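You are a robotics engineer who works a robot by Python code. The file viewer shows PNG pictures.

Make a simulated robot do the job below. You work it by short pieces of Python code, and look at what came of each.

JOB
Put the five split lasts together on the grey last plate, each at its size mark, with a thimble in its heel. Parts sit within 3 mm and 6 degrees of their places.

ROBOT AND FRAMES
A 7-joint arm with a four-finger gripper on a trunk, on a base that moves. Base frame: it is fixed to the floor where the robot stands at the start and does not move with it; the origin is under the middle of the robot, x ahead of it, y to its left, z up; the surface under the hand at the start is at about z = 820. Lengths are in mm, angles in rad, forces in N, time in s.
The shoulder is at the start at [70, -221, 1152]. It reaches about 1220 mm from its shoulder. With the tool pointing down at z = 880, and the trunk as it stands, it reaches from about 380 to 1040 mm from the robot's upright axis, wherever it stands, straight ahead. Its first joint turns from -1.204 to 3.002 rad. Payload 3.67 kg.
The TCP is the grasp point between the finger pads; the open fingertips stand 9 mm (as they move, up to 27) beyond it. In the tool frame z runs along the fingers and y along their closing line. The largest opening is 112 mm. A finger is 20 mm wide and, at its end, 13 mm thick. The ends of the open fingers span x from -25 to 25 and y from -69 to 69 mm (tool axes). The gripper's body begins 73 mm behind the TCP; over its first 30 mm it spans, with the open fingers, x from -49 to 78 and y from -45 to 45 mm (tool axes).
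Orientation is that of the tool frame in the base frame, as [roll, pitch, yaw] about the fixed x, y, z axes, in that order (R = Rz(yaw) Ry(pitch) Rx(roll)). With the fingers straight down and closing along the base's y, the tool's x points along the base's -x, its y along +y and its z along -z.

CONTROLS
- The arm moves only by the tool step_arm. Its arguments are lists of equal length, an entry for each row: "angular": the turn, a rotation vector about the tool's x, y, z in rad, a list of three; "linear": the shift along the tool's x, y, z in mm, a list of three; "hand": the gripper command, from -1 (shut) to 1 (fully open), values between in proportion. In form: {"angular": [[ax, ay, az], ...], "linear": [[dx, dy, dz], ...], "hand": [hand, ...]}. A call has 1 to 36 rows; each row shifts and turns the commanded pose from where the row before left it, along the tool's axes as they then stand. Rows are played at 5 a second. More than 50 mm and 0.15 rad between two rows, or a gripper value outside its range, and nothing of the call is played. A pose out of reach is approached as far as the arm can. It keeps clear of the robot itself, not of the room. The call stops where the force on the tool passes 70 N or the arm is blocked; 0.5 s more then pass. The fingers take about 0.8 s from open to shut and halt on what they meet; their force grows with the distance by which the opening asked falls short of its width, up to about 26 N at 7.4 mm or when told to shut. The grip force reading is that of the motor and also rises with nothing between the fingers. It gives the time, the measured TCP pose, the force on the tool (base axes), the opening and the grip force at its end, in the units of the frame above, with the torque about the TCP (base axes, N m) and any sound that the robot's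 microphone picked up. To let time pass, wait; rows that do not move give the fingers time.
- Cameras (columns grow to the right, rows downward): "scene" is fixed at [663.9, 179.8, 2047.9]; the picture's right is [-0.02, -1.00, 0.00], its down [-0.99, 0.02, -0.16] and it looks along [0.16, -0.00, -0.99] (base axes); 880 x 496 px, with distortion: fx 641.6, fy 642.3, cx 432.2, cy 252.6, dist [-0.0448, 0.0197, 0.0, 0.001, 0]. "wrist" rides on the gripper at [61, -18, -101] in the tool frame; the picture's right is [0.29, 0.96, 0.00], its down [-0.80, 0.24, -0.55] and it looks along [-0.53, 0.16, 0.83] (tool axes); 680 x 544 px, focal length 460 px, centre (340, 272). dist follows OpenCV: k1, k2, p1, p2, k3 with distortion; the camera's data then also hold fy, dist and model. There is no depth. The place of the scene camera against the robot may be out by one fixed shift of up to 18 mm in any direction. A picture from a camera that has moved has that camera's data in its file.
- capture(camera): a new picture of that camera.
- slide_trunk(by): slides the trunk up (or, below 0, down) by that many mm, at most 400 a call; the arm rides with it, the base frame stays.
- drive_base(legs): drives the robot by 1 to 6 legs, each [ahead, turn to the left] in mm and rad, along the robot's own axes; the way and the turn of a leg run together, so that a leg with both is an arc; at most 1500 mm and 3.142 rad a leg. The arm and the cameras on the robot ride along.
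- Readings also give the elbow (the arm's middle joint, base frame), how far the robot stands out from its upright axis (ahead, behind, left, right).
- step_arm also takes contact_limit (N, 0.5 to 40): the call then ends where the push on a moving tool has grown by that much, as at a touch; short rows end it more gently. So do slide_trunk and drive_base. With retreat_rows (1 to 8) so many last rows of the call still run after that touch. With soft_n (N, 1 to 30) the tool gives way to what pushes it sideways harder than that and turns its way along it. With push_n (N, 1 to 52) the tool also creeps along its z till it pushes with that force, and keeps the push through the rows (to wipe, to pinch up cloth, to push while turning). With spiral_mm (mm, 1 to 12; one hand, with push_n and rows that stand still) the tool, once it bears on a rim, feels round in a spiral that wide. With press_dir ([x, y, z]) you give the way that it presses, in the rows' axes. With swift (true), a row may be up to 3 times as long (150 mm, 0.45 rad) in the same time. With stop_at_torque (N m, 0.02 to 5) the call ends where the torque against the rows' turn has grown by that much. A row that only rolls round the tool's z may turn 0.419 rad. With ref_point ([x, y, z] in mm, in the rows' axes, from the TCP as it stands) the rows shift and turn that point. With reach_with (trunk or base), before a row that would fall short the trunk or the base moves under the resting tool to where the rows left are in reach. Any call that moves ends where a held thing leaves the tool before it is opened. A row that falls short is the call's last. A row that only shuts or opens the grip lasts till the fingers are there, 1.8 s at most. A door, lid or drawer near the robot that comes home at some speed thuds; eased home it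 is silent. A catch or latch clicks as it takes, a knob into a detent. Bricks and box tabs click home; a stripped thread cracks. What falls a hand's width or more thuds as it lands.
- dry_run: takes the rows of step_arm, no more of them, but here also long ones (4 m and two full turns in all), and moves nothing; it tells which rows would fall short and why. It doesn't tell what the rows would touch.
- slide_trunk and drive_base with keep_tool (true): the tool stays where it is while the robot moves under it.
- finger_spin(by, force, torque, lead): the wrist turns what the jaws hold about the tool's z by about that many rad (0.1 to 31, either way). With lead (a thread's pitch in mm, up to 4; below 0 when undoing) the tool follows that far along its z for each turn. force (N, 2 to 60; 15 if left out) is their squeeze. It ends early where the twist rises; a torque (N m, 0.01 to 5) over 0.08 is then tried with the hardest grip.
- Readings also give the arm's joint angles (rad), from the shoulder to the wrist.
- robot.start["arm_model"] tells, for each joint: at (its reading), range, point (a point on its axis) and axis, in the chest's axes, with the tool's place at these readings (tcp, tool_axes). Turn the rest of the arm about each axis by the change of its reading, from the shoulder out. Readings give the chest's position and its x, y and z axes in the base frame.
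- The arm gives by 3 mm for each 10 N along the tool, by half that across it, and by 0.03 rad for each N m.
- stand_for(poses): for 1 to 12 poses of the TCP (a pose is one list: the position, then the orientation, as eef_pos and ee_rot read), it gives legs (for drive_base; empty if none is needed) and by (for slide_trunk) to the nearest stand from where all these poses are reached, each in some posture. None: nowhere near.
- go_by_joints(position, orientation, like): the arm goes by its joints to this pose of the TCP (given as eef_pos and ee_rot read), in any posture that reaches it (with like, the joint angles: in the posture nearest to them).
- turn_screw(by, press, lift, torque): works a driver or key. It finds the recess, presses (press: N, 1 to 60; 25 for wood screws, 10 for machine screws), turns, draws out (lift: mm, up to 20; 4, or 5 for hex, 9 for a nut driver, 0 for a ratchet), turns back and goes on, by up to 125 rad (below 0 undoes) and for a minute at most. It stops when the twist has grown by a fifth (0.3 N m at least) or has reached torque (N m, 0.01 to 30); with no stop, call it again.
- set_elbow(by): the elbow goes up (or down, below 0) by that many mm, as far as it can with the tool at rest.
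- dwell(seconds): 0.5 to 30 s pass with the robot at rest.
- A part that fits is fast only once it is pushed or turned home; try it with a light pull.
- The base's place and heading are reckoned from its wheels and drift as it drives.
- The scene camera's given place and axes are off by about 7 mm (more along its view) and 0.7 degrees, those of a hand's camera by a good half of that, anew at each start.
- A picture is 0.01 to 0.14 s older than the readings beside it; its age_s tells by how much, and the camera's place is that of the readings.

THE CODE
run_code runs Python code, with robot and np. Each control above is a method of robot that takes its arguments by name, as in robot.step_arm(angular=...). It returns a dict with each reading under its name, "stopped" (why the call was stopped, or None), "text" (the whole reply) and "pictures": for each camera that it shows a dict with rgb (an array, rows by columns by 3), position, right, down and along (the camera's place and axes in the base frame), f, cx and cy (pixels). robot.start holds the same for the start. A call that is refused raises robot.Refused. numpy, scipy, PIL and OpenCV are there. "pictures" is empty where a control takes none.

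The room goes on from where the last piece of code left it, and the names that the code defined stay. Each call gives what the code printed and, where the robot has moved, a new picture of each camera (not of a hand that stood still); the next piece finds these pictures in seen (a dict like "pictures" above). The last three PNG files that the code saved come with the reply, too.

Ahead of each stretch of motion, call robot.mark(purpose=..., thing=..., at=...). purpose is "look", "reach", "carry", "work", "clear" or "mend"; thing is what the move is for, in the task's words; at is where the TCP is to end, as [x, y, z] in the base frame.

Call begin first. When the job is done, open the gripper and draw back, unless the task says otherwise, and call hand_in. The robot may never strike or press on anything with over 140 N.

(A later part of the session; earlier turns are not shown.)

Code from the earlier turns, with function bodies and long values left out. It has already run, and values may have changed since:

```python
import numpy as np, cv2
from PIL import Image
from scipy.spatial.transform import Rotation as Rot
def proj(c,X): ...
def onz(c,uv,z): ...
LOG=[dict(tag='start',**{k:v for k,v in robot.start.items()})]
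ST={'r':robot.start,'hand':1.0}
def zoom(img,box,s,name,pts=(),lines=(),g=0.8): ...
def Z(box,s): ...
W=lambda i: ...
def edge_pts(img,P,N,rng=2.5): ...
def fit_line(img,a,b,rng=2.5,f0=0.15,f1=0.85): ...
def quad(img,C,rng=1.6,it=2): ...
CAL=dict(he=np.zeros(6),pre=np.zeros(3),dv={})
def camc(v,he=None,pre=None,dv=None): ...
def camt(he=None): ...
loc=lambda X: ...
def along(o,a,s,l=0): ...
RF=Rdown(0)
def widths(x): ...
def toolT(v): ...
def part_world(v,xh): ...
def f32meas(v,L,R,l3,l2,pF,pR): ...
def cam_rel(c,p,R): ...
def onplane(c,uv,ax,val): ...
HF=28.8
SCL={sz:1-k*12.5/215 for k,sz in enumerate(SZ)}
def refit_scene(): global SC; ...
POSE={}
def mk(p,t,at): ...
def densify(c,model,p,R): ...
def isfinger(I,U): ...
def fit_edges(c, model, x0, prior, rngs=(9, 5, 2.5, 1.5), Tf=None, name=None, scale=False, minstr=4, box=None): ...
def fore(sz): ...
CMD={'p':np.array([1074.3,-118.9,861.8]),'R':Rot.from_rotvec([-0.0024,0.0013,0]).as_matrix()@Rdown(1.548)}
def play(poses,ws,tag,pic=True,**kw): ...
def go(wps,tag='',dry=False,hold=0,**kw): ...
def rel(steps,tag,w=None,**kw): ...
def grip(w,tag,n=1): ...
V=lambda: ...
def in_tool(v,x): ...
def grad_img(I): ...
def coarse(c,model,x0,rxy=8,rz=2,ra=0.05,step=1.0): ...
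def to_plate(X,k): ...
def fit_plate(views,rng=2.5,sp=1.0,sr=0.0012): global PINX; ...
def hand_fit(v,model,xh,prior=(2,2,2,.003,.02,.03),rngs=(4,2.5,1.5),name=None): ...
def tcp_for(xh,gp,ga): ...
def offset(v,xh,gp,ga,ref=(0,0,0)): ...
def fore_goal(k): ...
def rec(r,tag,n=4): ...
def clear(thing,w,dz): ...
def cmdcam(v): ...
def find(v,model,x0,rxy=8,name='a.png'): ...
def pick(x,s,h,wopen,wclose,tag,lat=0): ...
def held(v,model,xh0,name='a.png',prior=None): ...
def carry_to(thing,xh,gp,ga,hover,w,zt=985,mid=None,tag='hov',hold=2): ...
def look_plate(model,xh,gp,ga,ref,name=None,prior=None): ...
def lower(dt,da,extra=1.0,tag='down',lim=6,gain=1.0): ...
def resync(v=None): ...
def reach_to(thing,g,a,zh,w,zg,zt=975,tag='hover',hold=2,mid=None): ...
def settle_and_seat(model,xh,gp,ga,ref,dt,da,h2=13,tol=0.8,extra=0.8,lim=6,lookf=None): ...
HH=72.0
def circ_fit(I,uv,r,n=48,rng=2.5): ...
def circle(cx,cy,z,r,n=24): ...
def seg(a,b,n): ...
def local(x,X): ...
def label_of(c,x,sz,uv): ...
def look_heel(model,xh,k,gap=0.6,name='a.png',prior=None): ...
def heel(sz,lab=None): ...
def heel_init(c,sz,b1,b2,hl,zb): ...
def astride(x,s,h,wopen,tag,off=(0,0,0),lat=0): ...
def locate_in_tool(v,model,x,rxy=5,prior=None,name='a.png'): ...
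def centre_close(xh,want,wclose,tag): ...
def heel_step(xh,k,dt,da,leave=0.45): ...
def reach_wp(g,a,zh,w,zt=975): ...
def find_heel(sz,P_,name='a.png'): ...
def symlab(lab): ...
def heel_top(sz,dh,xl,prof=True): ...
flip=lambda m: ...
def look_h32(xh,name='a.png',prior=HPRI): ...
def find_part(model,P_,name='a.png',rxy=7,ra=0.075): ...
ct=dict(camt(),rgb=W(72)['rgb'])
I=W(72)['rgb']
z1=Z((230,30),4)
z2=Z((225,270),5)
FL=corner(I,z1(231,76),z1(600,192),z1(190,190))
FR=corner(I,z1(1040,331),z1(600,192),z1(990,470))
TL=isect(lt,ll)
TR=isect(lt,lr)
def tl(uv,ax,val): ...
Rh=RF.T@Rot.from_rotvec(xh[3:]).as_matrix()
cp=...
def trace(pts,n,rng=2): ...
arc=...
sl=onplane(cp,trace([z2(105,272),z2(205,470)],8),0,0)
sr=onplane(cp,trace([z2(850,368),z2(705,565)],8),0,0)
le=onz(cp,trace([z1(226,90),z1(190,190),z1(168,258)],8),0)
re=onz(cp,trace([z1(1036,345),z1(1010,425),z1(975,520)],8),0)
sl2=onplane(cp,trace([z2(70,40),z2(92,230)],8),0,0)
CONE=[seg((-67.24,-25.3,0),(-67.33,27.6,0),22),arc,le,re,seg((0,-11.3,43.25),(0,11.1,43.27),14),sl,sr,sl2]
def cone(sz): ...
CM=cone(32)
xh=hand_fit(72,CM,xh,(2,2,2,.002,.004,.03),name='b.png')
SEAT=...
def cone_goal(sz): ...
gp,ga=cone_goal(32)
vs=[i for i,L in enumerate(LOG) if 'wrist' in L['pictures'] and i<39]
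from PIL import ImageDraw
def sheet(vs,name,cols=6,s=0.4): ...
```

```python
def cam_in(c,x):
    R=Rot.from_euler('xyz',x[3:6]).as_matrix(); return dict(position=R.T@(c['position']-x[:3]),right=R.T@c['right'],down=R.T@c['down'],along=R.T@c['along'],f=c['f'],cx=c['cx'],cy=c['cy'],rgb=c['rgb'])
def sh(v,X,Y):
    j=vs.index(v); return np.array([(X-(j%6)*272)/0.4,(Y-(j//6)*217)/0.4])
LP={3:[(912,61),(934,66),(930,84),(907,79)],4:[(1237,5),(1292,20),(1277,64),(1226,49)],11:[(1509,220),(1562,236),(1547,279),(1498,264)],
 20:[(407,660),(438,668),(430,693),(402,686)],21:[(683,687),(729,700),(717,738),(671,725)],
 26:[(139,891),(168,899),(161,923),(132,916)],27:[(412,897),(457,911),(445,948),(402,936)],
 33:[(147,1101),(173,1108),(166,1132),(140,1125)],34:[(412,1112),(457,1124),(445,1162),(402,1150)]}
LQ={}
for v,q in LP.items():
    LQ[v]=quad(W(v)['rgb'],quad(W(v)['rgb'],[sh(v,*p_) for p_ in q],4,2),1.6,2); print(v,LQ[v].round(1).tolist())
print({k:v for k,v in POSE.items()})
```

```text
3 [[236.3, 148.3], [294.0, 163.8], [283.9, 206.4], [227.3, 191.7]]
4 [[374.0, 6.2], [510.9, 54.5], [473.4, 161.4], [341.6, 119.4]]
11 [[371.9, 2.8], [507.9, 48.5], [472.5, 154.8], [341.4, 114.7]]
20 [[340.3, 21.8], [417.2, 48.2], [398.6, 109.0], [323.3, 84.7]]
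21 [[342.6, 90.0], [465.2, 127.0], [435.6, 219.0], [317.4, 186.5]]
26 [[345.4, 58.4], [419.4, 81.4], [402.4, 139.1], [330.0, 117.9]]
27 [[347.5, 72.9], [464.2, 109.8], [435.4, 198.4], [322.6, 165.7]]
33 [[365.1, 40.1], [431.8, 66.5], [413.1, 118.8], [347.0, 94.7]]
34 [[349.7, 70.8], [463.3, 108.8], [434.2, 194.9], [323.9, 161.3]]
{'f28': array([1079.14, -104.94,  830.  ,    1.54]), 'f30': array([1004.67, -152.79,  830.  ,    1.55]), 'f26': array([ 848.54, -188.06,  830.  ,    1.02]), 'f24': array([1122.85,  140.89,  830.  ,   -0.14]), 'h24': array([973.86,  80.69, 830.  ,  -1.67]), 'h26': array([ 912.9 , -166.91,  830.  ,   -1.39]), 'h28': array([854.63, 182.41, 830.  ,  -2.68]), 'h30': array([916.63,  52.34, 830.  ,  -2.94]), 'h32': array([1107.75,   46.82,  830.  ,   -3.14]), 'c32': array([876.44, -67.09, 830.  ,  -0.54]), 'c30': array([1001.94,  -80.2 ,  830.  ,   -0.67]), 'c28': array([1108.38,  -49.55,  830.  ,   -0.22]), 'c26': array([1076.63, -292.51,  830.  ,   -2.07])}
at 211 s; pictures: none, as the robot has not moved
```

```python
VS={3:32,4:32,11:32,20:30,21:30,26:26,27:26,33:24,34:24}; FX={}; ims=[]
for v,sz in VS.items():
    s=SCL[sz]; c=camc(v); z0=840.3 if v==11 else 830.5; P=onz(c,LQ[v],z0+47*s); d=(P[2]+P[3]-P[0]-P[1]); a=np.arctan2(d[1],d[0]); m=P.mean(0)
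    x=np.r_[along(m,a,94*s),z0,0,0,a]; x=coarse(c,fore(sz),x,rxy=9,rz=2,ra=0.025)
    x=fit_edges(c,fore(sz),x,[3,3,2,.002,.004,.05],rngs=(4,2.5,1.5)); FX[v]=x
    print(v,local(x,onz(c,LQ[v],x[2]+47*s)).round(1).tolist())
```

```text
coarse [ 0.06  3.    0.   -2.    0.03]
fit [937.98 102.82 831.25] rot [-0.0005, -0.0028, -1.1404] scale 1.0000 n 95 inl 88 med 0.14 sd [0.1  0.2  0.2  1.86 1.65 1.56]
3 [[-103.7, -11.4, 47.3], [-103.4, 11.3, 47.3], [-84.3, 11.1, 47.2], [-84.7, -12.4, 47.2]]
coarse [ 0.05 -4.    1.    1.   -0.03]
fit [937.95 102.49 830.9 ] rot [-0.0019, -0.0008, -1.1406] scale 1.0000 n 96 inl 93 med 0.14 sd [0.06 0.06 0.05 1.5  0.84 0.78]
4 [[-99.8, -13.9, 47.1], [-99.9, 7.4, 47.1], [-83.5, 9.4, 47.1], [-83.6, -13.6, 47.0]]
coarse [ 0.04 -4.   -3.    1.   -0.03]
fit [994.89 387.43 839.77] rot [-0.0019, 0.001, 0.0219] scale 1.0000 n 96 inl 87 med 0.14 sd [0.07 0.05 0.05 1.51 0.88 0.79]
11 [[-99.6, -13.8, 46.9], [-99.8, 7.6, 46.9], [-83.4, 9.6, 46.9], [-83.5, -13.5, 46.9]]
coarse [ 0.06  1.   -2.   -1.   -0.03]
fit [1005.66 -153.11  828.79] rot [-0.0013, -0.0004, 1.5451] scale 1.0000 n 96 inl 94 med 0.15 sd [0.07 0.12 0.13 1.86 1.69 1.27]
20 [[-95.0, -13.1, 44.3], [-95.1, 9.6, 44.3], [-77.9, 10.6, 44.3], [-78.0, -13.1, 44.3]]
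coarse [ 0.05  2.   -1.    0.   -0.03]
fit [1004.73 -149.55  830.14] rot [-0.0014, -0.0012, 1.5651] scale 1.0000 n 96 inl 94 med 0.14 sd [0.05 0.09 0.06 1.56 0.89 0.91]
21 [[-96.2, -13.7, 44.4], [-96.2, 7.9, 44.4], [-78.6, 9.8, 44.4], [-78.9, -13.5, 44.3]]
coarse [ 0.06  0.   -2.    0.   -0.03]
fit [ 847.73 -183.43  829.2 ] rot [-0.0011, 0.0004, 1.0347] scale 1.0000 n 95 inl 93 med 0.11 sd [0.08 0.13 0.15 1.89 1.88 1.47]
26 [[-85.1, -13.3, 38.8], [-85.0, 9.6, 38.8], [-67.4, 10.7, 38.8], [-67.5, -13.1, 38.8]]
coarse [ 0.05  1.   -3.    1.   -0.03]
fit [ 846.77 -184.93  830.54] rot [-0.0015, -0.004, 1.04] scale 1.0000 n 96 inl 94 med 0.15 sd [0.05 0.09 0.07 1.69 1.13 1.03]
27 [[-85.1, -13.5, 39.1], [-85.2, 8.4, 39.2], [-67.7, 10.2, 39.1], [-67.9, -13.2, 39.1]]
coarse [ 0.06 -2.   -1.    0.   -0.03]
fit [1120.74  144.62  829.89] rot [-0.0007, 0.0039, -0.1823] scale 1.0000 n 95 inl 94 med 0.11 sd [0.13 0.07 0.18 1.93 2.22 1.64]
33 [[-79.1, -13.4, 35.7], [-79.1, 9.6, 35.8], [-62.0, 10.8, 35.8], [-61.9, -13.2, 35.8]]
coarse [ 0.05 -3.   -2.    2.   -0.03]
fit [1120.39  143.98  831.18] rot [-0.0003, -0.001, -0.1908] scale 1.0000 n 96 inl 90 med 0.13 sd [0.09 0.05 0.08 1.73 1.22 1.1 ]
34 [[-79.7, -13.5, 36.1], [-79.7, 8.6, 36.1], [-62.2, 10.4, 36.1], [-62.4, -13.2, 36.1]]
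at 211 s; pictures: none, as the robot has not moved
```

```python
def rect(xc,yc,zc,th,w,h,yaw=0,roll=0):
    P=np.array([[-h/2,-w/2,0],[-h/2,w/2,0],[h/2,w/2,0],[h/2,-w/2,0]]); return P@Rot.from_euler('xyz',[roll,-th,yaw]).as_matrix().T+[xc,yc,zc]
szs=[32,30,26,24]
def f(x):
    r=[]
    for v,sz in VS.items():
        j=szs.index(sz); q=x[2+4*j:6+4*j]; r+=list((proj(cam_in(camc(v),FX[v]),rect(*q,x[0],x[1]))-LQ[v]).ravel())
    return np.array(r)
from scipy.optimize import least_squares
x0=np.r_[24,18,np.concatenate([[-92*SCL[s],0,42*SCL[s],0.3] for s in szs])]
S=least_squares(f,x0,loss='soft_l1'); print(S.x[:2],S.x[2:].reshape(4,4).round(3)); print(f(S.x).reshape(-1,8).round(1))
print([(S.x[2+4*j:5+4*j]/SCL[s]).round(2) for j,s in enumerate(szs)])
```

```text
[24.32 17.98] [[-90.9   -0.93  39.69   0.33]
 [-85.68  -0.91  37.55   0.31]
 [-75.14  -0.76  32.84   0.31]
 [-69.77  -0.71  30.3    0.33]]
[[-0.8  0.3 -0.1 -0.2  0.5 -0.7 -0.2  0.1]
 [-0.  -0.6 -0.3  0.7 -0.  -0.3  0.6  0.5]
 [-0.2 -1.  -0.1  0.6 -0.  -0.2  0.3  0.4]
 [-0.8 -0.1 -0.5  0.2 -0.3 -0.1 -0.2  0.2]
 [-0.2  0.1  0.4 -0.   0.4 -1.   0.5  0.5]
 [-0.4  0.1 -0.2  0.1 -0.  -0.1  0.   0.2]
 [-0.2 -0.1  0.2  0.1  0.1 -0.6  0.3  0.4]
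 [-0.5 -0.2 -0.3 -0.  -0.2  0.5  0.2  0.3]
 [-0.2 -0.3  0.1 -0.1  0.1 -0.3  0.4  0.5]]
[array([-90.9 ,  -0.92,  39.69]), array([-90.97,  -0.96,  39.86]), array([-91.01,  -0.92,  39.78]), array([-90.91,  -0.93,  39.48])]
at 211 s; pictures: none, as the robot has not moved
```

```python
def toelab(sz): s=SCL[sz]; return rect(-90.95*s,-0.93*s,39.75*s,0.32,24.32,17.98)
def qsegs(lab,n=12,f=0.12): return [seg(lab[i]+(lab[(i+1)%4]-lab[i])*f,lab[i]+(lab[(i+1)%4]-lab[i])*(1-f),n) for i in range(4)]
vs=[44,51,57,63,69]; sheet(vs,'a.png',cols=3,s=0.8)
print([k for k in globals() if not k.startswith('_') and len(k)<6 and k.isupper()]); print(HH,HF)
```

```text
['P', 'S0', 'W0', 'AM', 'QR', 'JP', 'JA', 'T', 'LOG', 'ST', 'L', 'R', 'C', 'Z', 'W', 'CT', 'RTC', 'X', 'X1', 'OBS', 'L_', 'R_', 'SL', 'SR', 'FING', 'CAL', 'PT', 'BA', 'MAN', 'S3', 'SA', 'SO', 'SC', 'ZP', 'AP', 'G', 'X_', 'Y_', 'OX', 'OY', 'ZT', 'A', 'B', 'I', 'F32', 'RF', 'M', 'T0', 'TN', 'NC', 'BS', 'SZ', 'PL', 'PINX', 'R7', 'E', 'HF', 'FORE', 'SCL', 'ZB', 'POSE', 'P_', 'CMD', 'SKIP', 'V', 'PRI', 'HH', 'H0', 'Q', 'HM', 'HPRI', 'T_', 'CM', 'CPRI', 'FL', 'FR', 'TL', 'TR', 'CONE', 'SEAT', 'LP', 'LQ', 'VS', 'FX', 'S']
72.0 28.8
at 211 s; pictures: a.png
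```

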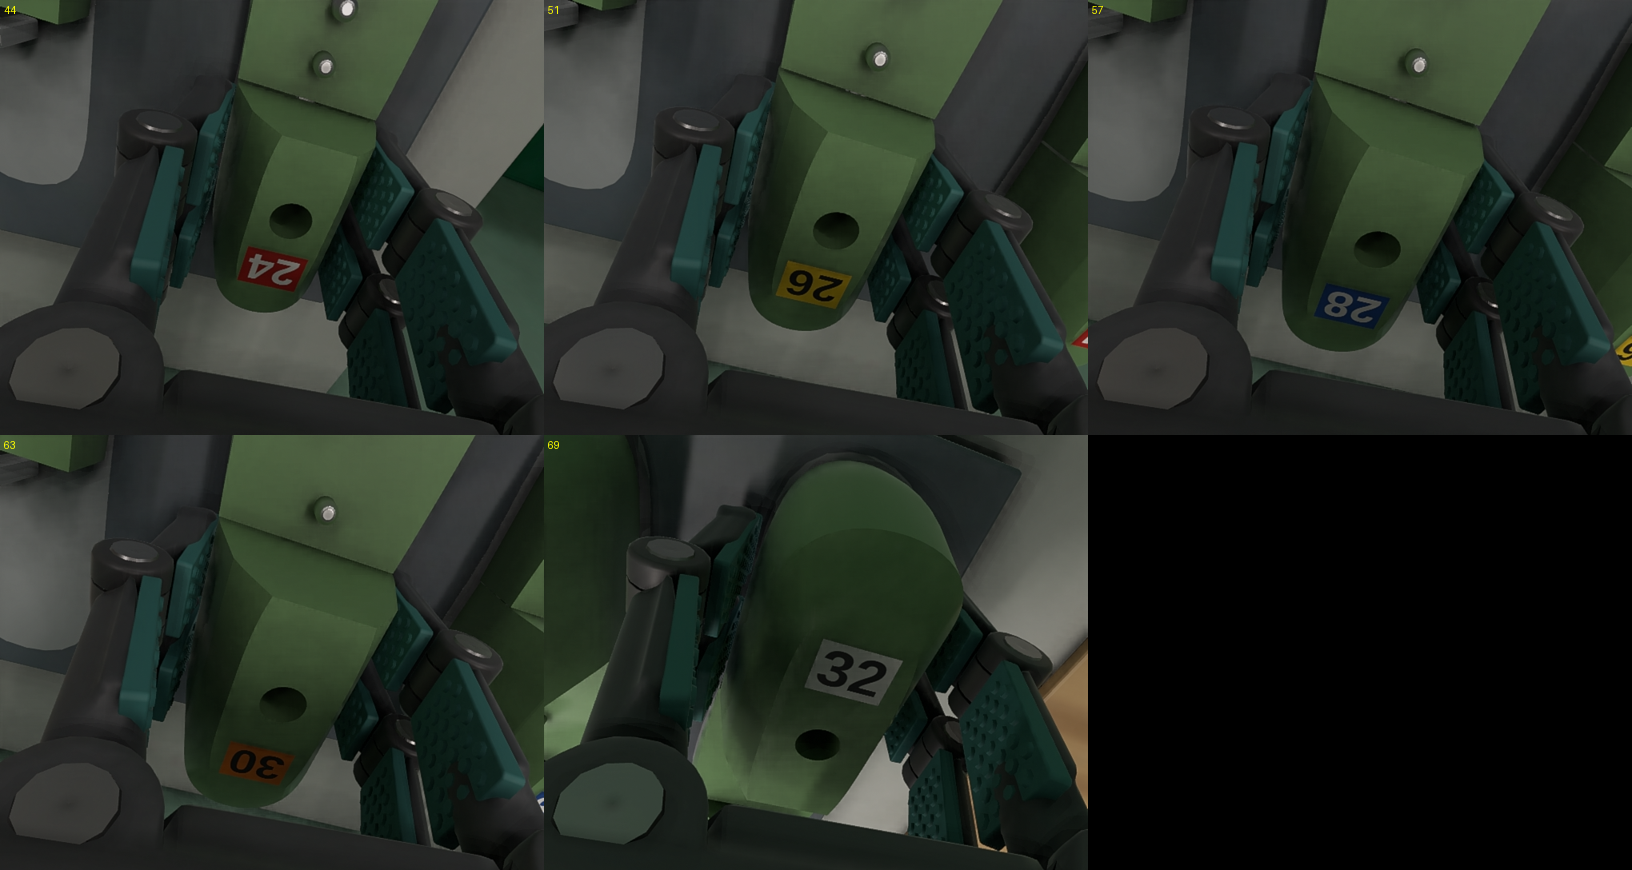

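```python
def sh2(j,X,Y): return np.array([(X-(j%3)*544)/0.8,(Y-(j//3)*435)/0.8])
HP={44:(24,[(248,247),(307,260),(297,293),(238,280)],(290,220),[(283,137),(358,157)]),51:(26,[(786,261),(851,274),(841,308),(776,296)],(836,230),[(829,131),(918,158)]),
 57:(28,[(1323,283),(1389,296),(1379,329),(1314,317)],(1377,249),[(1374,146),(1470,174)]),63:(30,[(229,742),(294,754),(283,785),(219,773)],(283,704),[(272,596),(376,627)])}
def ell(img,c,uv,z,r=5.45,rng=(4,2,1.5)):
    m=onz(c,uv,z)[0]
    for g in rng:
        t=np.linspace(0,2*np.pi,48,endpoint=False); U=proj(c,m+np.c_[r*np.cos(t),r*np.sin(t),0*t]); T_=np.roll(U,-1,0)-np.roll(U,1,0); T_/=np.linalg.norm(T_,axis=1)[:,None]
        Q,gs=edge_pts(img,U,np.c_[-T_[:,1],T_[:,0]],g); P=onz(c,Q,z)
        s_=least_squares(lambda x:np.hypot(P[:,0]-x[0],P[:,1]-x[1])-x[2],[m[0],m[1],r],loss='cauchy',f_scale=0.1); m=np.r_[s_.x[:2],z]; r=s_.x[2]
    return m,r,np.median(np.abs(s_.fun))
HF_={}
for j,(v,(sz,q,h,e)) in enumerate(HP.items()):
    s=SCL[sz]; c=camc(v); x=np.r_[SEAT[sz][:2],840.3,0,0,SEAT[sz][2]]
    x=fit_edges(c,fore(sz)[:3],x,[1,1,1,.001,.001,.02],rngs=(4,2.5,1.5)); cp=cam_in(c,x); Im=c['rgb']
    l=fit_line(Im,sh2(j,*e[0]),sh2(j,*e[1]),3); P=onplane(cp,np.array(l),0,0.6); H=P[:,2].mean(); print(sz,'top edge',P.round(2).tolist(),'H/s %.2f'%(H/s))
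    Q=quad(Im,quad(Im,[sh2(j,*p_) for p_ in q],4,2),1.6,2)
    for H_ in (H,72*s):
        L4=onz(cp,Q,H_+0.1); m,r,e_=ell(Im,cp,sh2(j,*h),H_); print('   H',round(H_,2),'label',L4.mean(0),'size',np.linalg.norm(L4[0]-L4[1]).round(2),np.linalg.norm(L4[3]-L4[2]).round(2),np.linalg.norm(L4[1]-L4[2]).round(2),np.linalg.norm(L4[0]-L4[3]).round(2),'hole',m,r.round(2),e_.round(2))
```

```text
fit [980.48 760.79 840.51] rot [-0.0001, 0.0001, 0.0402] scale 1.0000 n 52 inl 48 med 0.12 sd [0.04 0.05 0.13 1.   0.99 1.61]
24 top edge [[0.6, -8.86, 55.72], [0.6, 8.81, 55.48]] H/s 72.45
   H 55.6 label [38.36 -0.05 55.7 ] size 16.71 16.72 12.44 12.46 hole [21.69 -0.21 55.6 ] 5.38 0.01
   H 55.26 label [38.66  0.04 55.36] size 16.78 16.79 12.5 12.52 hole [21.91 -0.12 55.26] 5.4 0.01
fit [983.92 667.34 840.73] rot [-0.0001, 0.0001, 0.0291] scale 1.0000 n 48 inl 44 med 0.12 sd [0.04 0.05 0.12 1.   0.99 1.49]
26 top edge [[0.6, -10.4, 59.92], [0.6, 8.97, 59.63]] H/s 72.41
   H 59.78 label [41.16 -0.72 59.88] size 16.91 16.83 12.63 12.62 hole [22.96 -0.9  59.78] 5.37 0.02
   H 59.44 label [41.48 -0.62 59.54] size 17.0 16.92 12.69 12.68 hole [23.19 -0.81 59.44] 5.4 0.02
fit [987.18 574.18 840.47] rot [-0.0001, 0.0001, 0.038] scale 1.0000 n 48 inl 45 med 0.10 sd [0.04 0.05 0.11 1.   0.99 1.42]
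28 top edge [[0.6, -9.24, 64.25], [0.6, 10.89, 64.8]] H/s 73.01
   H 64.52 label [43.68 -0.63 64.62] size 16.62 16.62 12.37 12.37 hole [24.09 -0.41 64.52] 5.33 0.02
   H 63.63 label [44.62 -0.36 63.73] size 16.85 16.84 12.54 12.54 hole [24.76 -0.14 63.63] 5.4 0.02
fit [991.18 480.87 840.2 ] rot [-0.0001, 0.0002, 0.0278] scale 1.0000 n 49 inl 49 med 0.12 sd [0.04 0.05 0.1  1.   0.99 1.35]
30 top edge [[0.6, -11.14, 66.53], [0.6, 10.87, 66.73]] H/s 70.74
   H 66.63 label [47.99 -0.08 66.73] size 17.28 17.23 12.93 12.94 hole [26.13 -0.11 66.63] 5.49 0.02
   H 67.81 label [46.59 -0.45 67.91] size 16.97 16.91 12.69 12.7 hole [25.14 -0.48 67.81] 5.39 0.02
at 211 s; pictures: none, as the robot has not moved
```

```python
HOLE={24:(21.91,-0.12,38.66,0.04),26:(23.19,-0.81,41.48,-0.62),28:(24.76,-0.14,44.62,-0.36),30:(25.14,-0.48,46.59,-0.45),32:(27.5,-0.2,50.5,-0.2)}
def heelfeat(sz):
    hx,hy,lx,ly=HOLE[sz]; H=72*SCL[sz]; return [circle(hx,hy,H,5.4)]+qsegs(rect(lx,ly,H+.1,0,16.85,12.6),6)
def look_cone(model,xh,sz,name='a.png',useheel=False,prior=(2,2,2,.003,.03,.03),rxy=5):
    v=V(); CAL['dv'].pop(v,None); c=camc(v); xh=hand_fit(v,model,xh,prior,rngs=(2.5,1.5))
    x0=np.r_[SEAT[sz][:2],840.3,0,0,SEAT[sz][2]]; m=qsegs(toelab(sz),16); mh=heelfeat(sz)
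    x=coarse(c,m+mh,x0,rxy=rxy,rz=2,ra=0); x=fit_edges(c,m+(mh if useheel else []),x,[3,3,1.5,.0012,.0012,.0025],rngs=(4,2.5,1.5))
    cp=cam_in(c,x)
    try: print('heel feat',fit_edges(cp,mh[1:],np.zeros(6),[1,1,.01,1e-4,1e-4,.003],rngs=(3,2,1.5))[:2])
    except Exception as e: print(e)
    g=np.r_[x[:2],x[2]+HF*SCL[sz]]; dt,da=offset(v,xh,g,x[5],(-30*SCL[sz],0,0))
    if name:
        Rh=RF.T@Rot.from_rotvec(xh[3:]).as_matrix()
        zoom(c['rgb'],(190,0,530,480),2,name,lines=[proj(cp,l) for l in m+mh]+[proj(camt(),l@Rh.T+xh[:3]) for l in model],g=0.65)
    return xh,dt,da
cp=cam_in(dict(camt(),rgb=I),np.zeros(6))
Lq=quad(I,[(337,172),(425,199),(408,265),(318,238)],2,3); print(Lq)
xh,dt,da=look_cone(CM,xh,32)
```

```text
[[335.14 170.28]
 [423.9  198.07]
 [406.63 264.18]
 [315.46 236.64]]
fit [-31.02   0.12  26.24] rot [-0.0009, 0.0038, 0.008] scale 1.0000 n 84 inl 74 med 0.14 sd [0.04 0.05 0.07 2.07 1.9  1.09]
coarse [ 0.04 -1.    0.   -1.    0.  ]
fit [994.01 387.55 839.6 ] rot [-0.0, 0.0, 0.0227] scale 1.0000 n 32 inl 32 med 0.06 sd [0.07 0.22 0.44 1.2  1.2  2.24]
fit [-0.34 -0.3   0.  ] rot [0.0, -0.0, 0.0] scale 1.0000 n 24 inl 24 med 0.31 sd [0.09 0.16 0.01 0.1  0.1  2.9 ]
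heel feat [-0.34 -0.3 ]
needs [  7.53   0.32 -26.74] da -0.0009 roll,pitch mrad [0.77 4.86]
at 211 s; pictures: a.png
```

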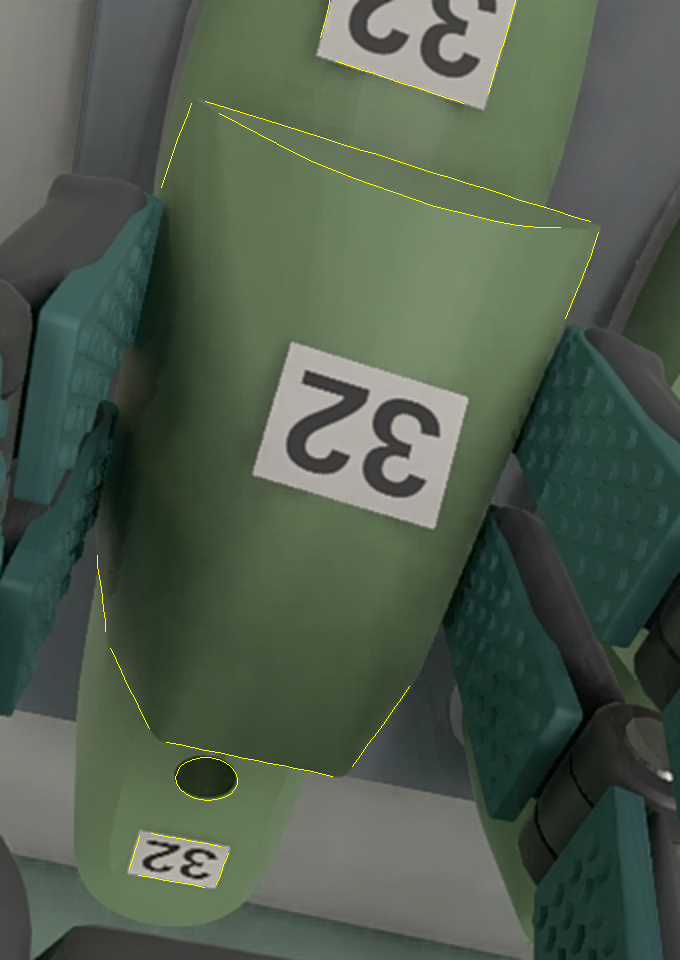

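```python
r=rel([(3.2,0.2,-2,0),(1.5,0.1,-1.5,0),(0,0,0,0)],'hov2',contact_limit=8)
xh,dt,da=look_cone(CM,xh,32)
```

```text
t 212.3 pos [963.0, 388.2, 917.0] a 0.0146 zaxis [-0.0, 0.0026] F [0.3, -0.7, -0.1] M [0.0, 0.02, -0.03] w 56.3 gf 25.6 stop None
view 74
   camTCP [962.48 386.37 917.15] a 0.0159 tilt mrad [-3.18  1.99] cmd [964.15 387.24 918.82   0.01]
    ['joint angles: [2.464, 0.094, -0.489, 2.0, 0.463, -0.543, -0.117]', "joints allow a turn about the tool's z of: [3.665, -4.189]", 'chest position: [184.7, 326.3, 1152.4]']
fit [-31.02   0.07  26.27] rot [-0.0005, 0.0044, 0.0073] scale 1.0000 n 87 inl 80 med 0.18 sd [0.04 0.05 0.07 2.09 1.86 1.09]
coarse [ 0.04  0.   -1.   -1.    0.  ]
fit [995.07 386.98 839.33] rot [-0.0, 0.0, 0.0235] scale 1.0000 n 22 inl 22 med 0.10 sd [0.09 0.39 1.49 1.2  1.2  2.25]
fit [-0.99 -0.37  0.  ] rot [0.0, -0.0, 0.0] scale 1.0000 n 24 inl 24 med 0.19 sd [0.08 0.16 0.01 0.1  0.1  2.89]
heel feat [-0.99 -0.37]
needs [  1.66  -0.02 -22.87] da 0.0003 roll,pitch mrad [1.53 7.49]
at 212 s; pictures: scene, wrist, a.png
```

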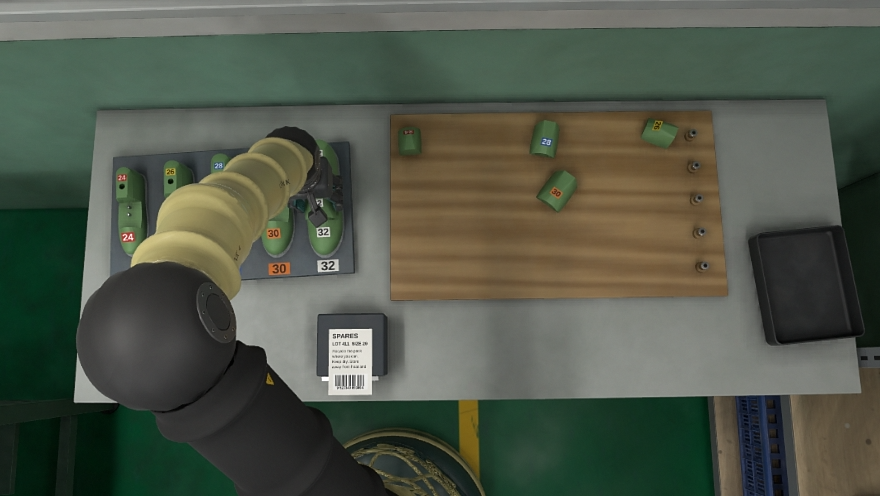

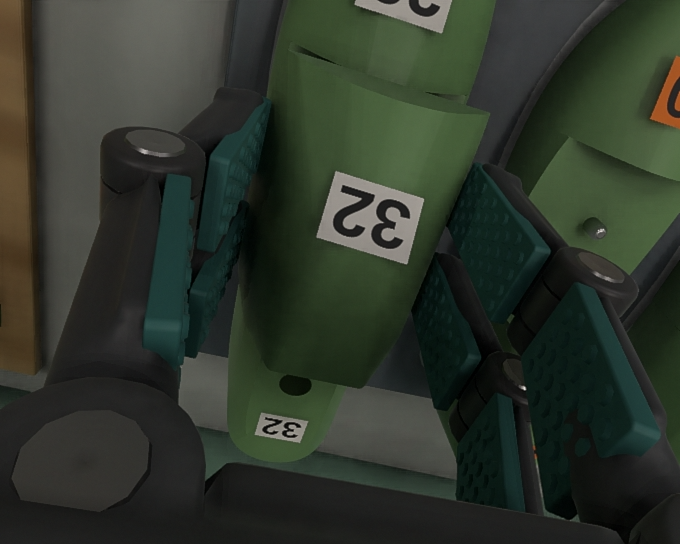

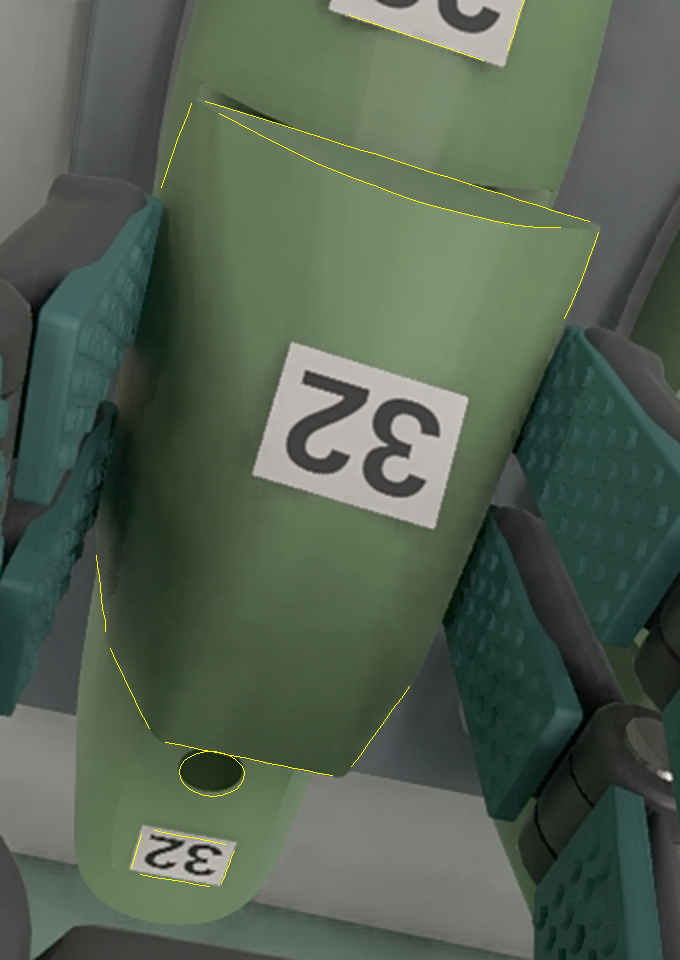

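```python
HOLE[32]=(27.16,-0.5,50.16,-0.5)
xh,dt,da=look_cone(CM,xh,32,useheel=True,prior=(2,2,2,.002,.002,.03)); print(dt,da)
zoom(W(74)['rgb'],(270,0,500,140),5,'b.png',g=0.6)
```

```text
fit [-31.02   0.07  26.27] rot [-0.0004, 0.0043, 0.0073] scale 1.0000 n 87 inl 80 med 0.18 sd [0.03 0.05 0.06 1.64 1.36 1.01]
coarse [ 0.04  0.   -1.   -1.    0.  ]
fit [995.11 387.   838.77] rot [0.0003, -0.0002, 0.0224] scale 1.0000 n 70 inl 65 med 0.21 sd [0.06 0.08 0.06 1.18 1.13 0.65]
fit [0.04 0.06 0.  ] rot [0.0, -0.0, 0.0002] scale 1.0000 n 24 inl 24 med 0.29 sd [0.08 0.16 0.01 0.1  0.1  2.89]
heel feat [0.04 0.06]
needs [  1.69   0.05 -23.43] da -0.0009 roll,pitch mrad [1.64 7.48]
[  1.69   0.05 -23.43] -0.0009078570043024037
at 212 s; pictures: a.png, b.png
```

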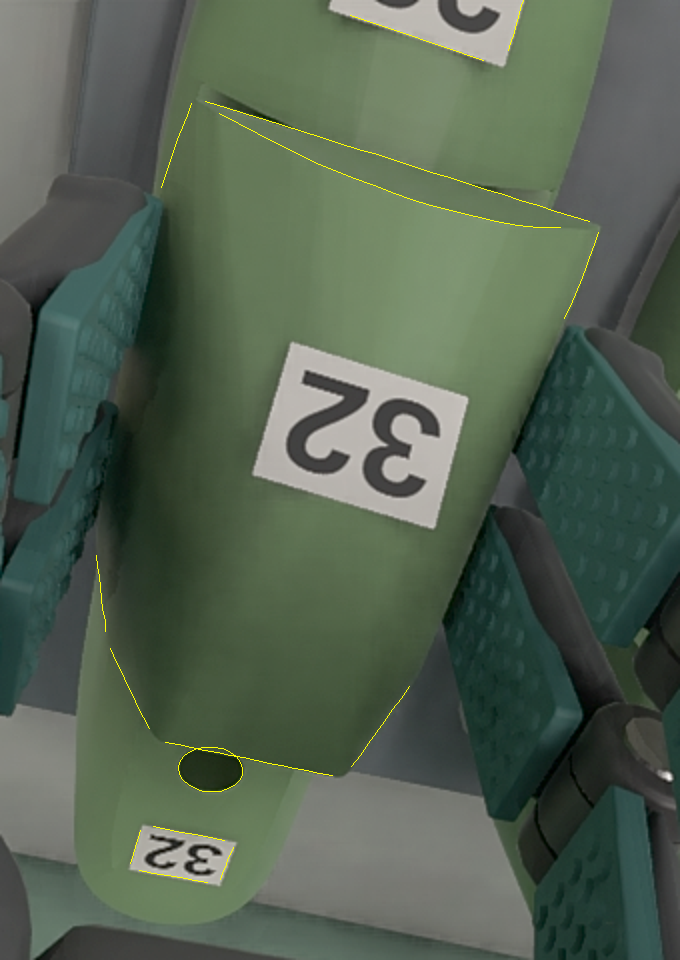

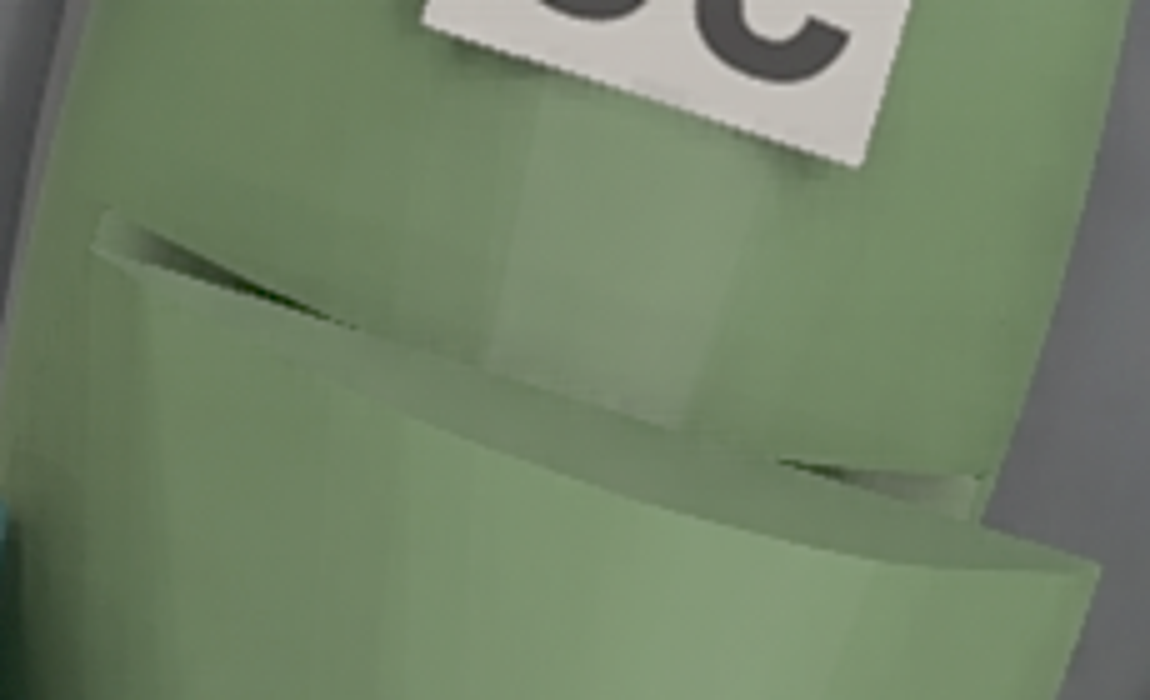

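```python
z1=Z((270,0),5); cp=cam_in(camc(74),np.array([995.11,387.0,838.77,0.0003,-0.0002,0.0224])); print(onz(cp,[z1(104,208),z1(977,478)],28.8))
```

```text
[[-67.34 -27.64  28.8 ]
 [-67.85  28.3   28.8 ]]
at 212 s; pictures: none, as the robot has not moved
```

```python
Rq=Rot.from_euler('z',0.007).as_matrix(); CONE=[l@Rq.T+[0,-0.35,0] for l in CONE]; CM=cone(32)
xh,dt,da=look_cone(CM,xh+[0,0.35,0,0,0,-0.007],32,useheel=True,prior=(2,2,2,.002,.002,.03),name=None); print(dt,da)
r=rel([(dt[0],dt[1],-0.8,da),(0,0,-1.2,0)]+[(0,0,-3.2,0)]*7,'down',contact_limit=7)
xh,dt,da=look_cone(CM,xh,32,useheel=True,prior=(2,2,2,.002,.02,.03))
```

```text
fit [-31.02   0.42  26.27] rot [-0.0004, 0.0043, 0.0004] scale 1.0000 n 87 inl 80 med 0.18 sd [0.03 0.05 0.06 1.64 1.36 1.01]
coarse [ 0.04  0.   -1.   -1.    0.  ]
fit [995.11 387.   838.77] rot [0.0003, -0.0002, 0.0224] scale 1.0000 n 70 inl 65 med 0.21 sd [0.06 0.08 0.06 1.18 1.13 0.65]
fit [0.04 0.06 0.  ] rot [0.0, -0.0, 0.0002] scale 1.0000 n 24 inl 24 med 0.29 sd [0.08 0.16 0.01 0.1  0.1  2.89]
heel feat [0.04 0.06]
needs [  1.7   -0.51 -23.43] da 0.0061 roll,pitch mrad [1.68 7.47]
[  1.71  -0.52 -23.43] 0.0060755791359992095
t 214.0 pos [964.1, 386.1, 910.0] a 0.0216 zaxis [-0.0021, 0.0035] F [-1.0, -0.9, -0.7] M [-0.04, 0.03, -0.01] w 56.1 gf 25.7 stop stopped in row 6: the force on the tool changed by as much as was asked; the commanded pose now lies on the row's line, as far along as the tool got
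view 75
   camTCP [963.31 386.62 908.79] a 0.0239 tilt mrad [-2.31  1.67] cmd [965.86 386.72 894.42   0.02]
    ['joint angles: [2.454, 0.106, -0.482, 1.997, 0.459, -0.531, -0.124]', "joints allow a turn about the tool's z of: [3.665, -4.189]", 'chest position: [184.7, 326.4, 1152.3]']
fit [-30.64   0.57  29.27] rot [-0.0005, 0.0718, 0.0018] scale 1.0000 n 81 inl 71 med 0.16 sd [0.04 0.05 0.07 1.74 1.74 1.  ]
coarse [ 0.04  0.    0.   -2.    0.  ]
fit [994.62 387.75 838.6 ] rot [0.0003, 0.0005, 0.0225] scale 1.0000 n 69 inl 69 med 0.14 sd [0.06 0.08 0.05 1.18 1.09 0.66]
fit [-0.05  0.06  0.  ] rot [0.0, -0.0, 0.0002] scale 1.0000 n 24 inl 24 med 0.15 sd [0.08 0.15 0.01 0.1  0.1  2.88]
heel feat [-0.05  0.06]
needs [  0.68  -0.12 -14.27] da -0.0033 roll,pitch mrad [ 1.33 74.03]
at 214 s; pictures: scene, wrist, a.png
```

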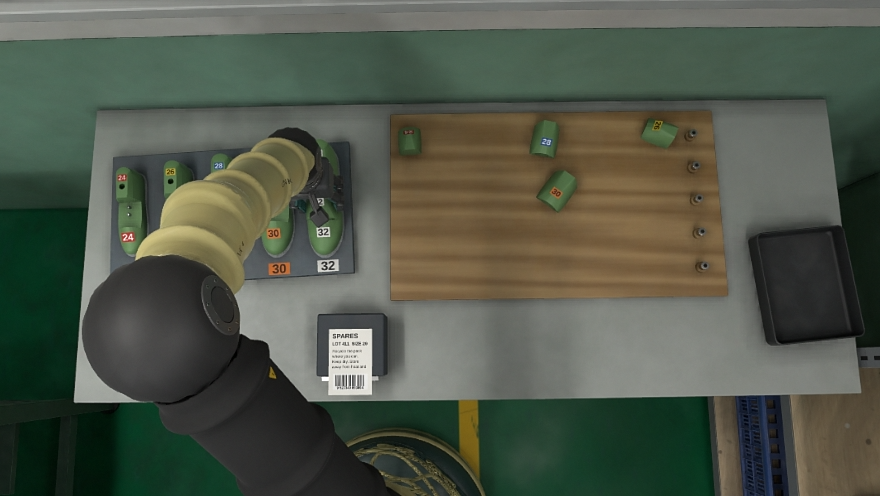

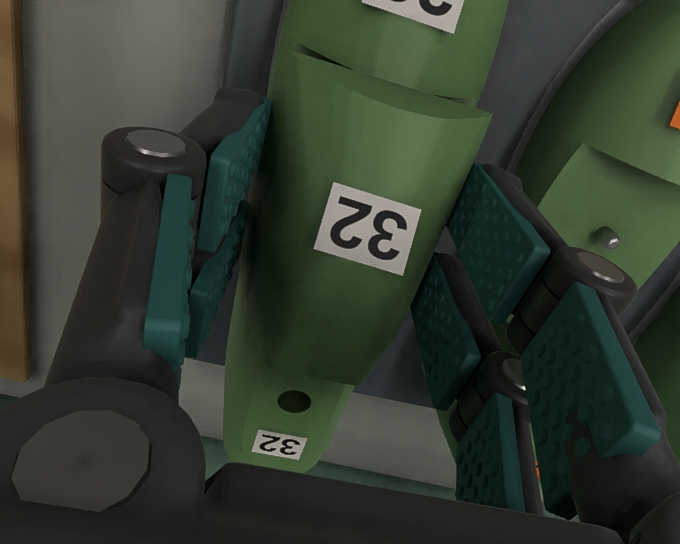

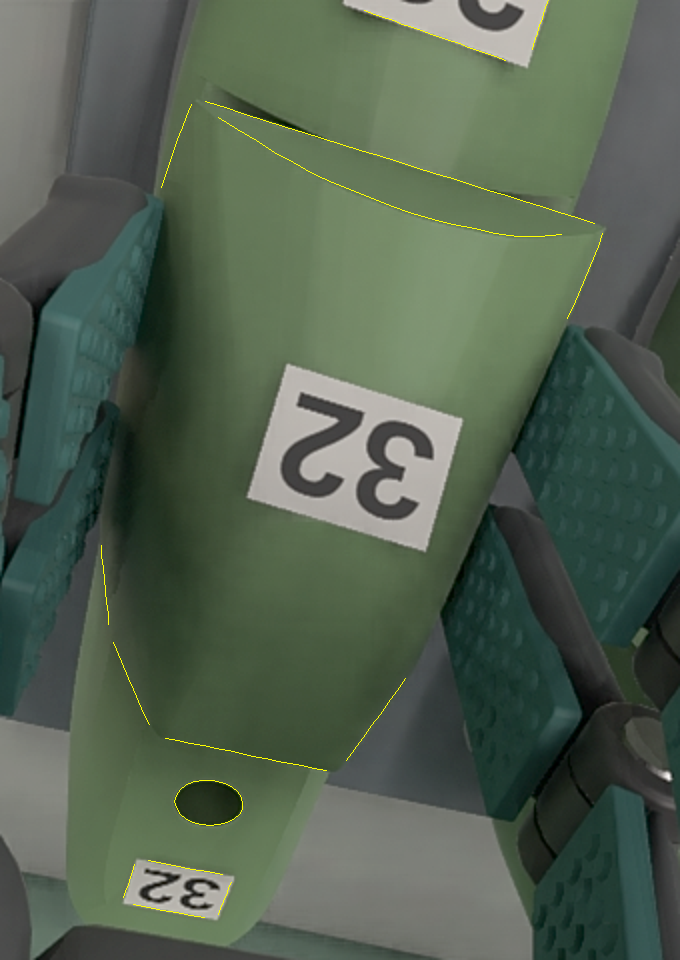

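```python
print(CMD)
v=V(); pw,Rw=part_world(v,xh); p,R=toolT(v); fe=pw+Rw@[-67.3,0,0]; print('front edge',fe-[994.62,387.75,838.6+28.8],'rear bottom',pw-[994.62,387.75,838.6+28.8])
Rr=Rot.from_rotvec([0,-0.071,0]).as_matrix(); d=fe+Rr@(p-fe)-p; print(d)
```

```text
{'p': array([965.86, 386.72, 908.79]), 'R': array([[-1.  , -0.02, -0.  ],
       [-0.02,  1.  ,  0.  ],
       [ 0.  ,  0.  , -1.  ]])}
front edge [-67.85  -1.51  17.03] rear bottom [-0.76  0.22 12.05]
[-1.82  0.    2.53]
at 214 s; pictures: none, as the robot has not moved
```

```python
mk('mend','instep block of last 32',CMD['p']+[0,0,-14])
r=rel([(-0.5,0,1.6,0,0,-0.034),(-0.3,0,1.4,0,0,-0.033),(0,0,0,0)],'level',contact_limit=12)
xh,dt,da=look_cone(CM,xh,32,useheel=True,prior=(2,2,2,.002,.03,.03))
```

```text
t 214.8 pos [961.5, 387.5, 911.3] a 0.0216 zaxis [0.0689, 0.0031] F [0.1, 0.7, -0.1] M [-0.04, 0.0, 0.0] w 56.1 gf 25.8 stop None
view 76
   camTCP [961.89 387.15 912.07] a 0.0251 tilt mrad [66.38  1.28] cmd [965.06 386.72 911.79   0.02]
    ['joint angles: [2.473, 0.098, -0.473, 2.035, 0.473, -0.44, -0.133]', "joints allow a turn about the tool's z of: [3.665, -4.363]", 'chest position: [184.7, 326.2, 1152.4]']
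fit [-30.48   0.59  29.49] rot [-0.0028, 0.0815, 0.0037] scale 1.0000 n 91 inl 78 med 0.16 sd [0.05 0.05 0.06 1.67 1.72 0.94]
coarse [ 0.04 -1.    1.   -1.    0.  ]
fit [994.22 388.43 839.19] rot [0.0004, -0.0007, 0.0217] scale 1.0000 n 65 inl 64 med 0.16 sd [0.07 0.08 0.06 1.18 1.11 0.71]
fit [0.11 0.11 0.  ] rot [0.0, -0.0, 0.0002] scale 1.0000 n 24 inl 24 med 0.25 sd [0.09 0.16 0.01 0.1  0.1  2.9 ]
heel feat [0.11 0.11]
needs [ -0.03   0.09 -17.13] da -0.0069 roll,pitch mrad [-3.32 15.09]
at 215 s; pictures: scene, wrist, a.png
```

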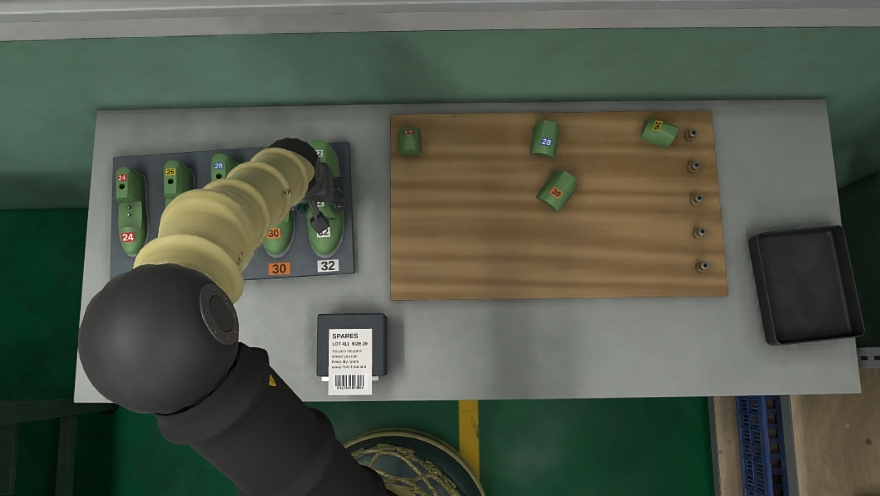

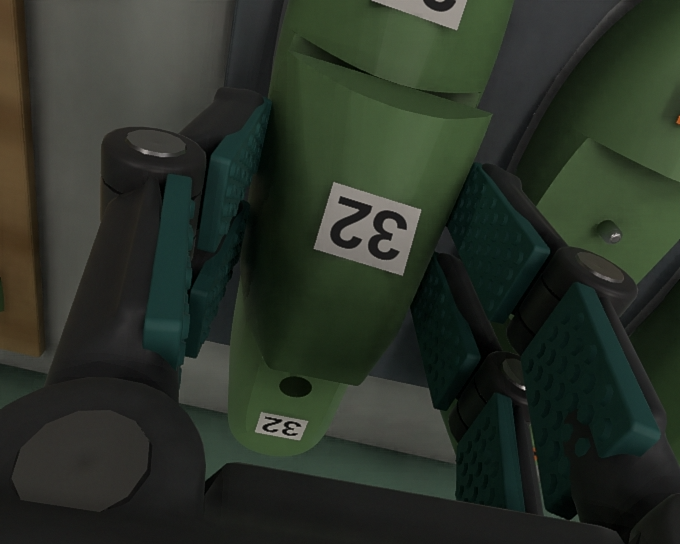

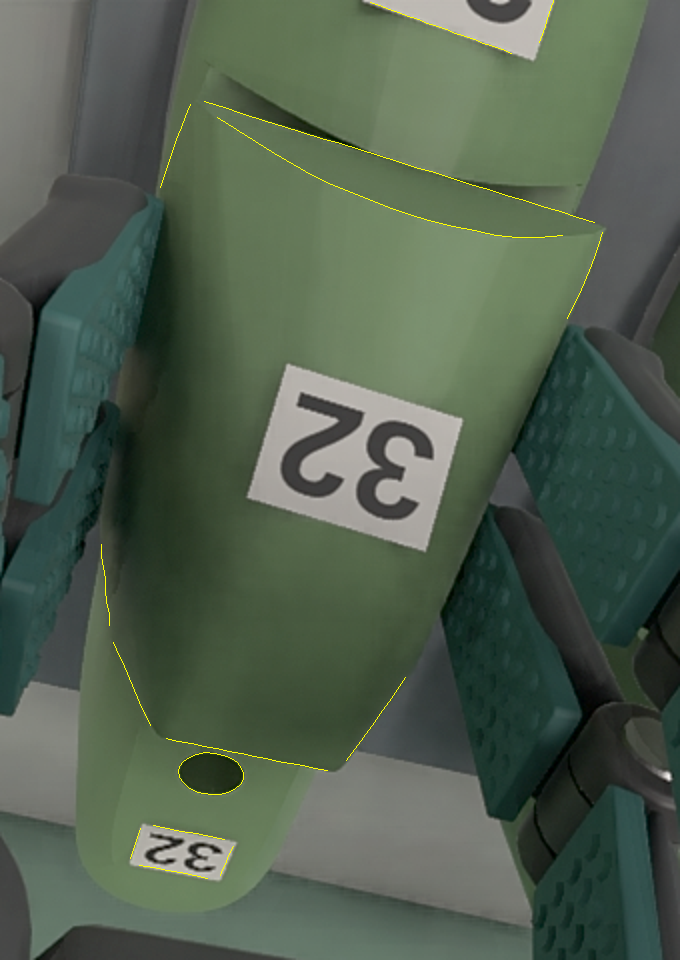

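```python
mk('carry','instep block of last 32',CMD['p']+[0,0,-17])
r=rel([(0,0,-1.8,-0.004,0,-0.011)]+[(0,0,-3.25,0)]*5,'down',contact_limit=7)
xh,dt,da=look_cone(CM,xh,32,useheel=True,prior=(2,2,2,.002,.03,.03))
```

```text
t 216.4 pos [961.8, 386.2, 894.6] a 0.0136 zaxis [0.0799, 0.0005] F [0.2, 0.3, -1.4] M [0.03, -0.03, 0.01] w 56.1 gf 25.9 stop None
view 77
   camTCP [960.61 386.58 895.1 ] a 0.0155 tilt mrad [80.14  0.39] cmd [965.06 386.72 893.74   0.02]
    ['joint angles: [2.452, 0.113, -0.457, 2.042, 0.482, -0.391, -0.133]', "joints allow a turn about the tool's z of: [3.665, -4.363]", 'chest position: [184.8, 326.4, 1152.4]']
fit [-30.5    0.5   29.39] rot [-0.0021, 0.0796, 0.0016] scale 1.0000 n 75 inl 64 med 0.21 sd [0.08 0.05 0.07 1.68 2.37 0.95]
coarse [ 0.03 -1.    0.   -1.    0.  ]
fit [993.54 387.38 839.76] rot [0.0003, -0.0001, 0.0188] scale 1.0000 n 59 inl 57 med 0.11 sd [0.07 0.08 0.05 1.18 1.14 0.66]
fit [0.17 0.09 0.  ] rot [0.0, -0.0, -0.0001] scale 1.0000 n 12 inl 10 med 0.11 sd [0.13 0.16 0.01 0.1  0.1  2.95]
heel feat [0.17 0.09]
needs [ 0.19 -0.24  0.33] da 0.0019 roll,pitch mrad [-3.04 -0.64]
at 216 s; pictures: scene, wrist, a.png
```

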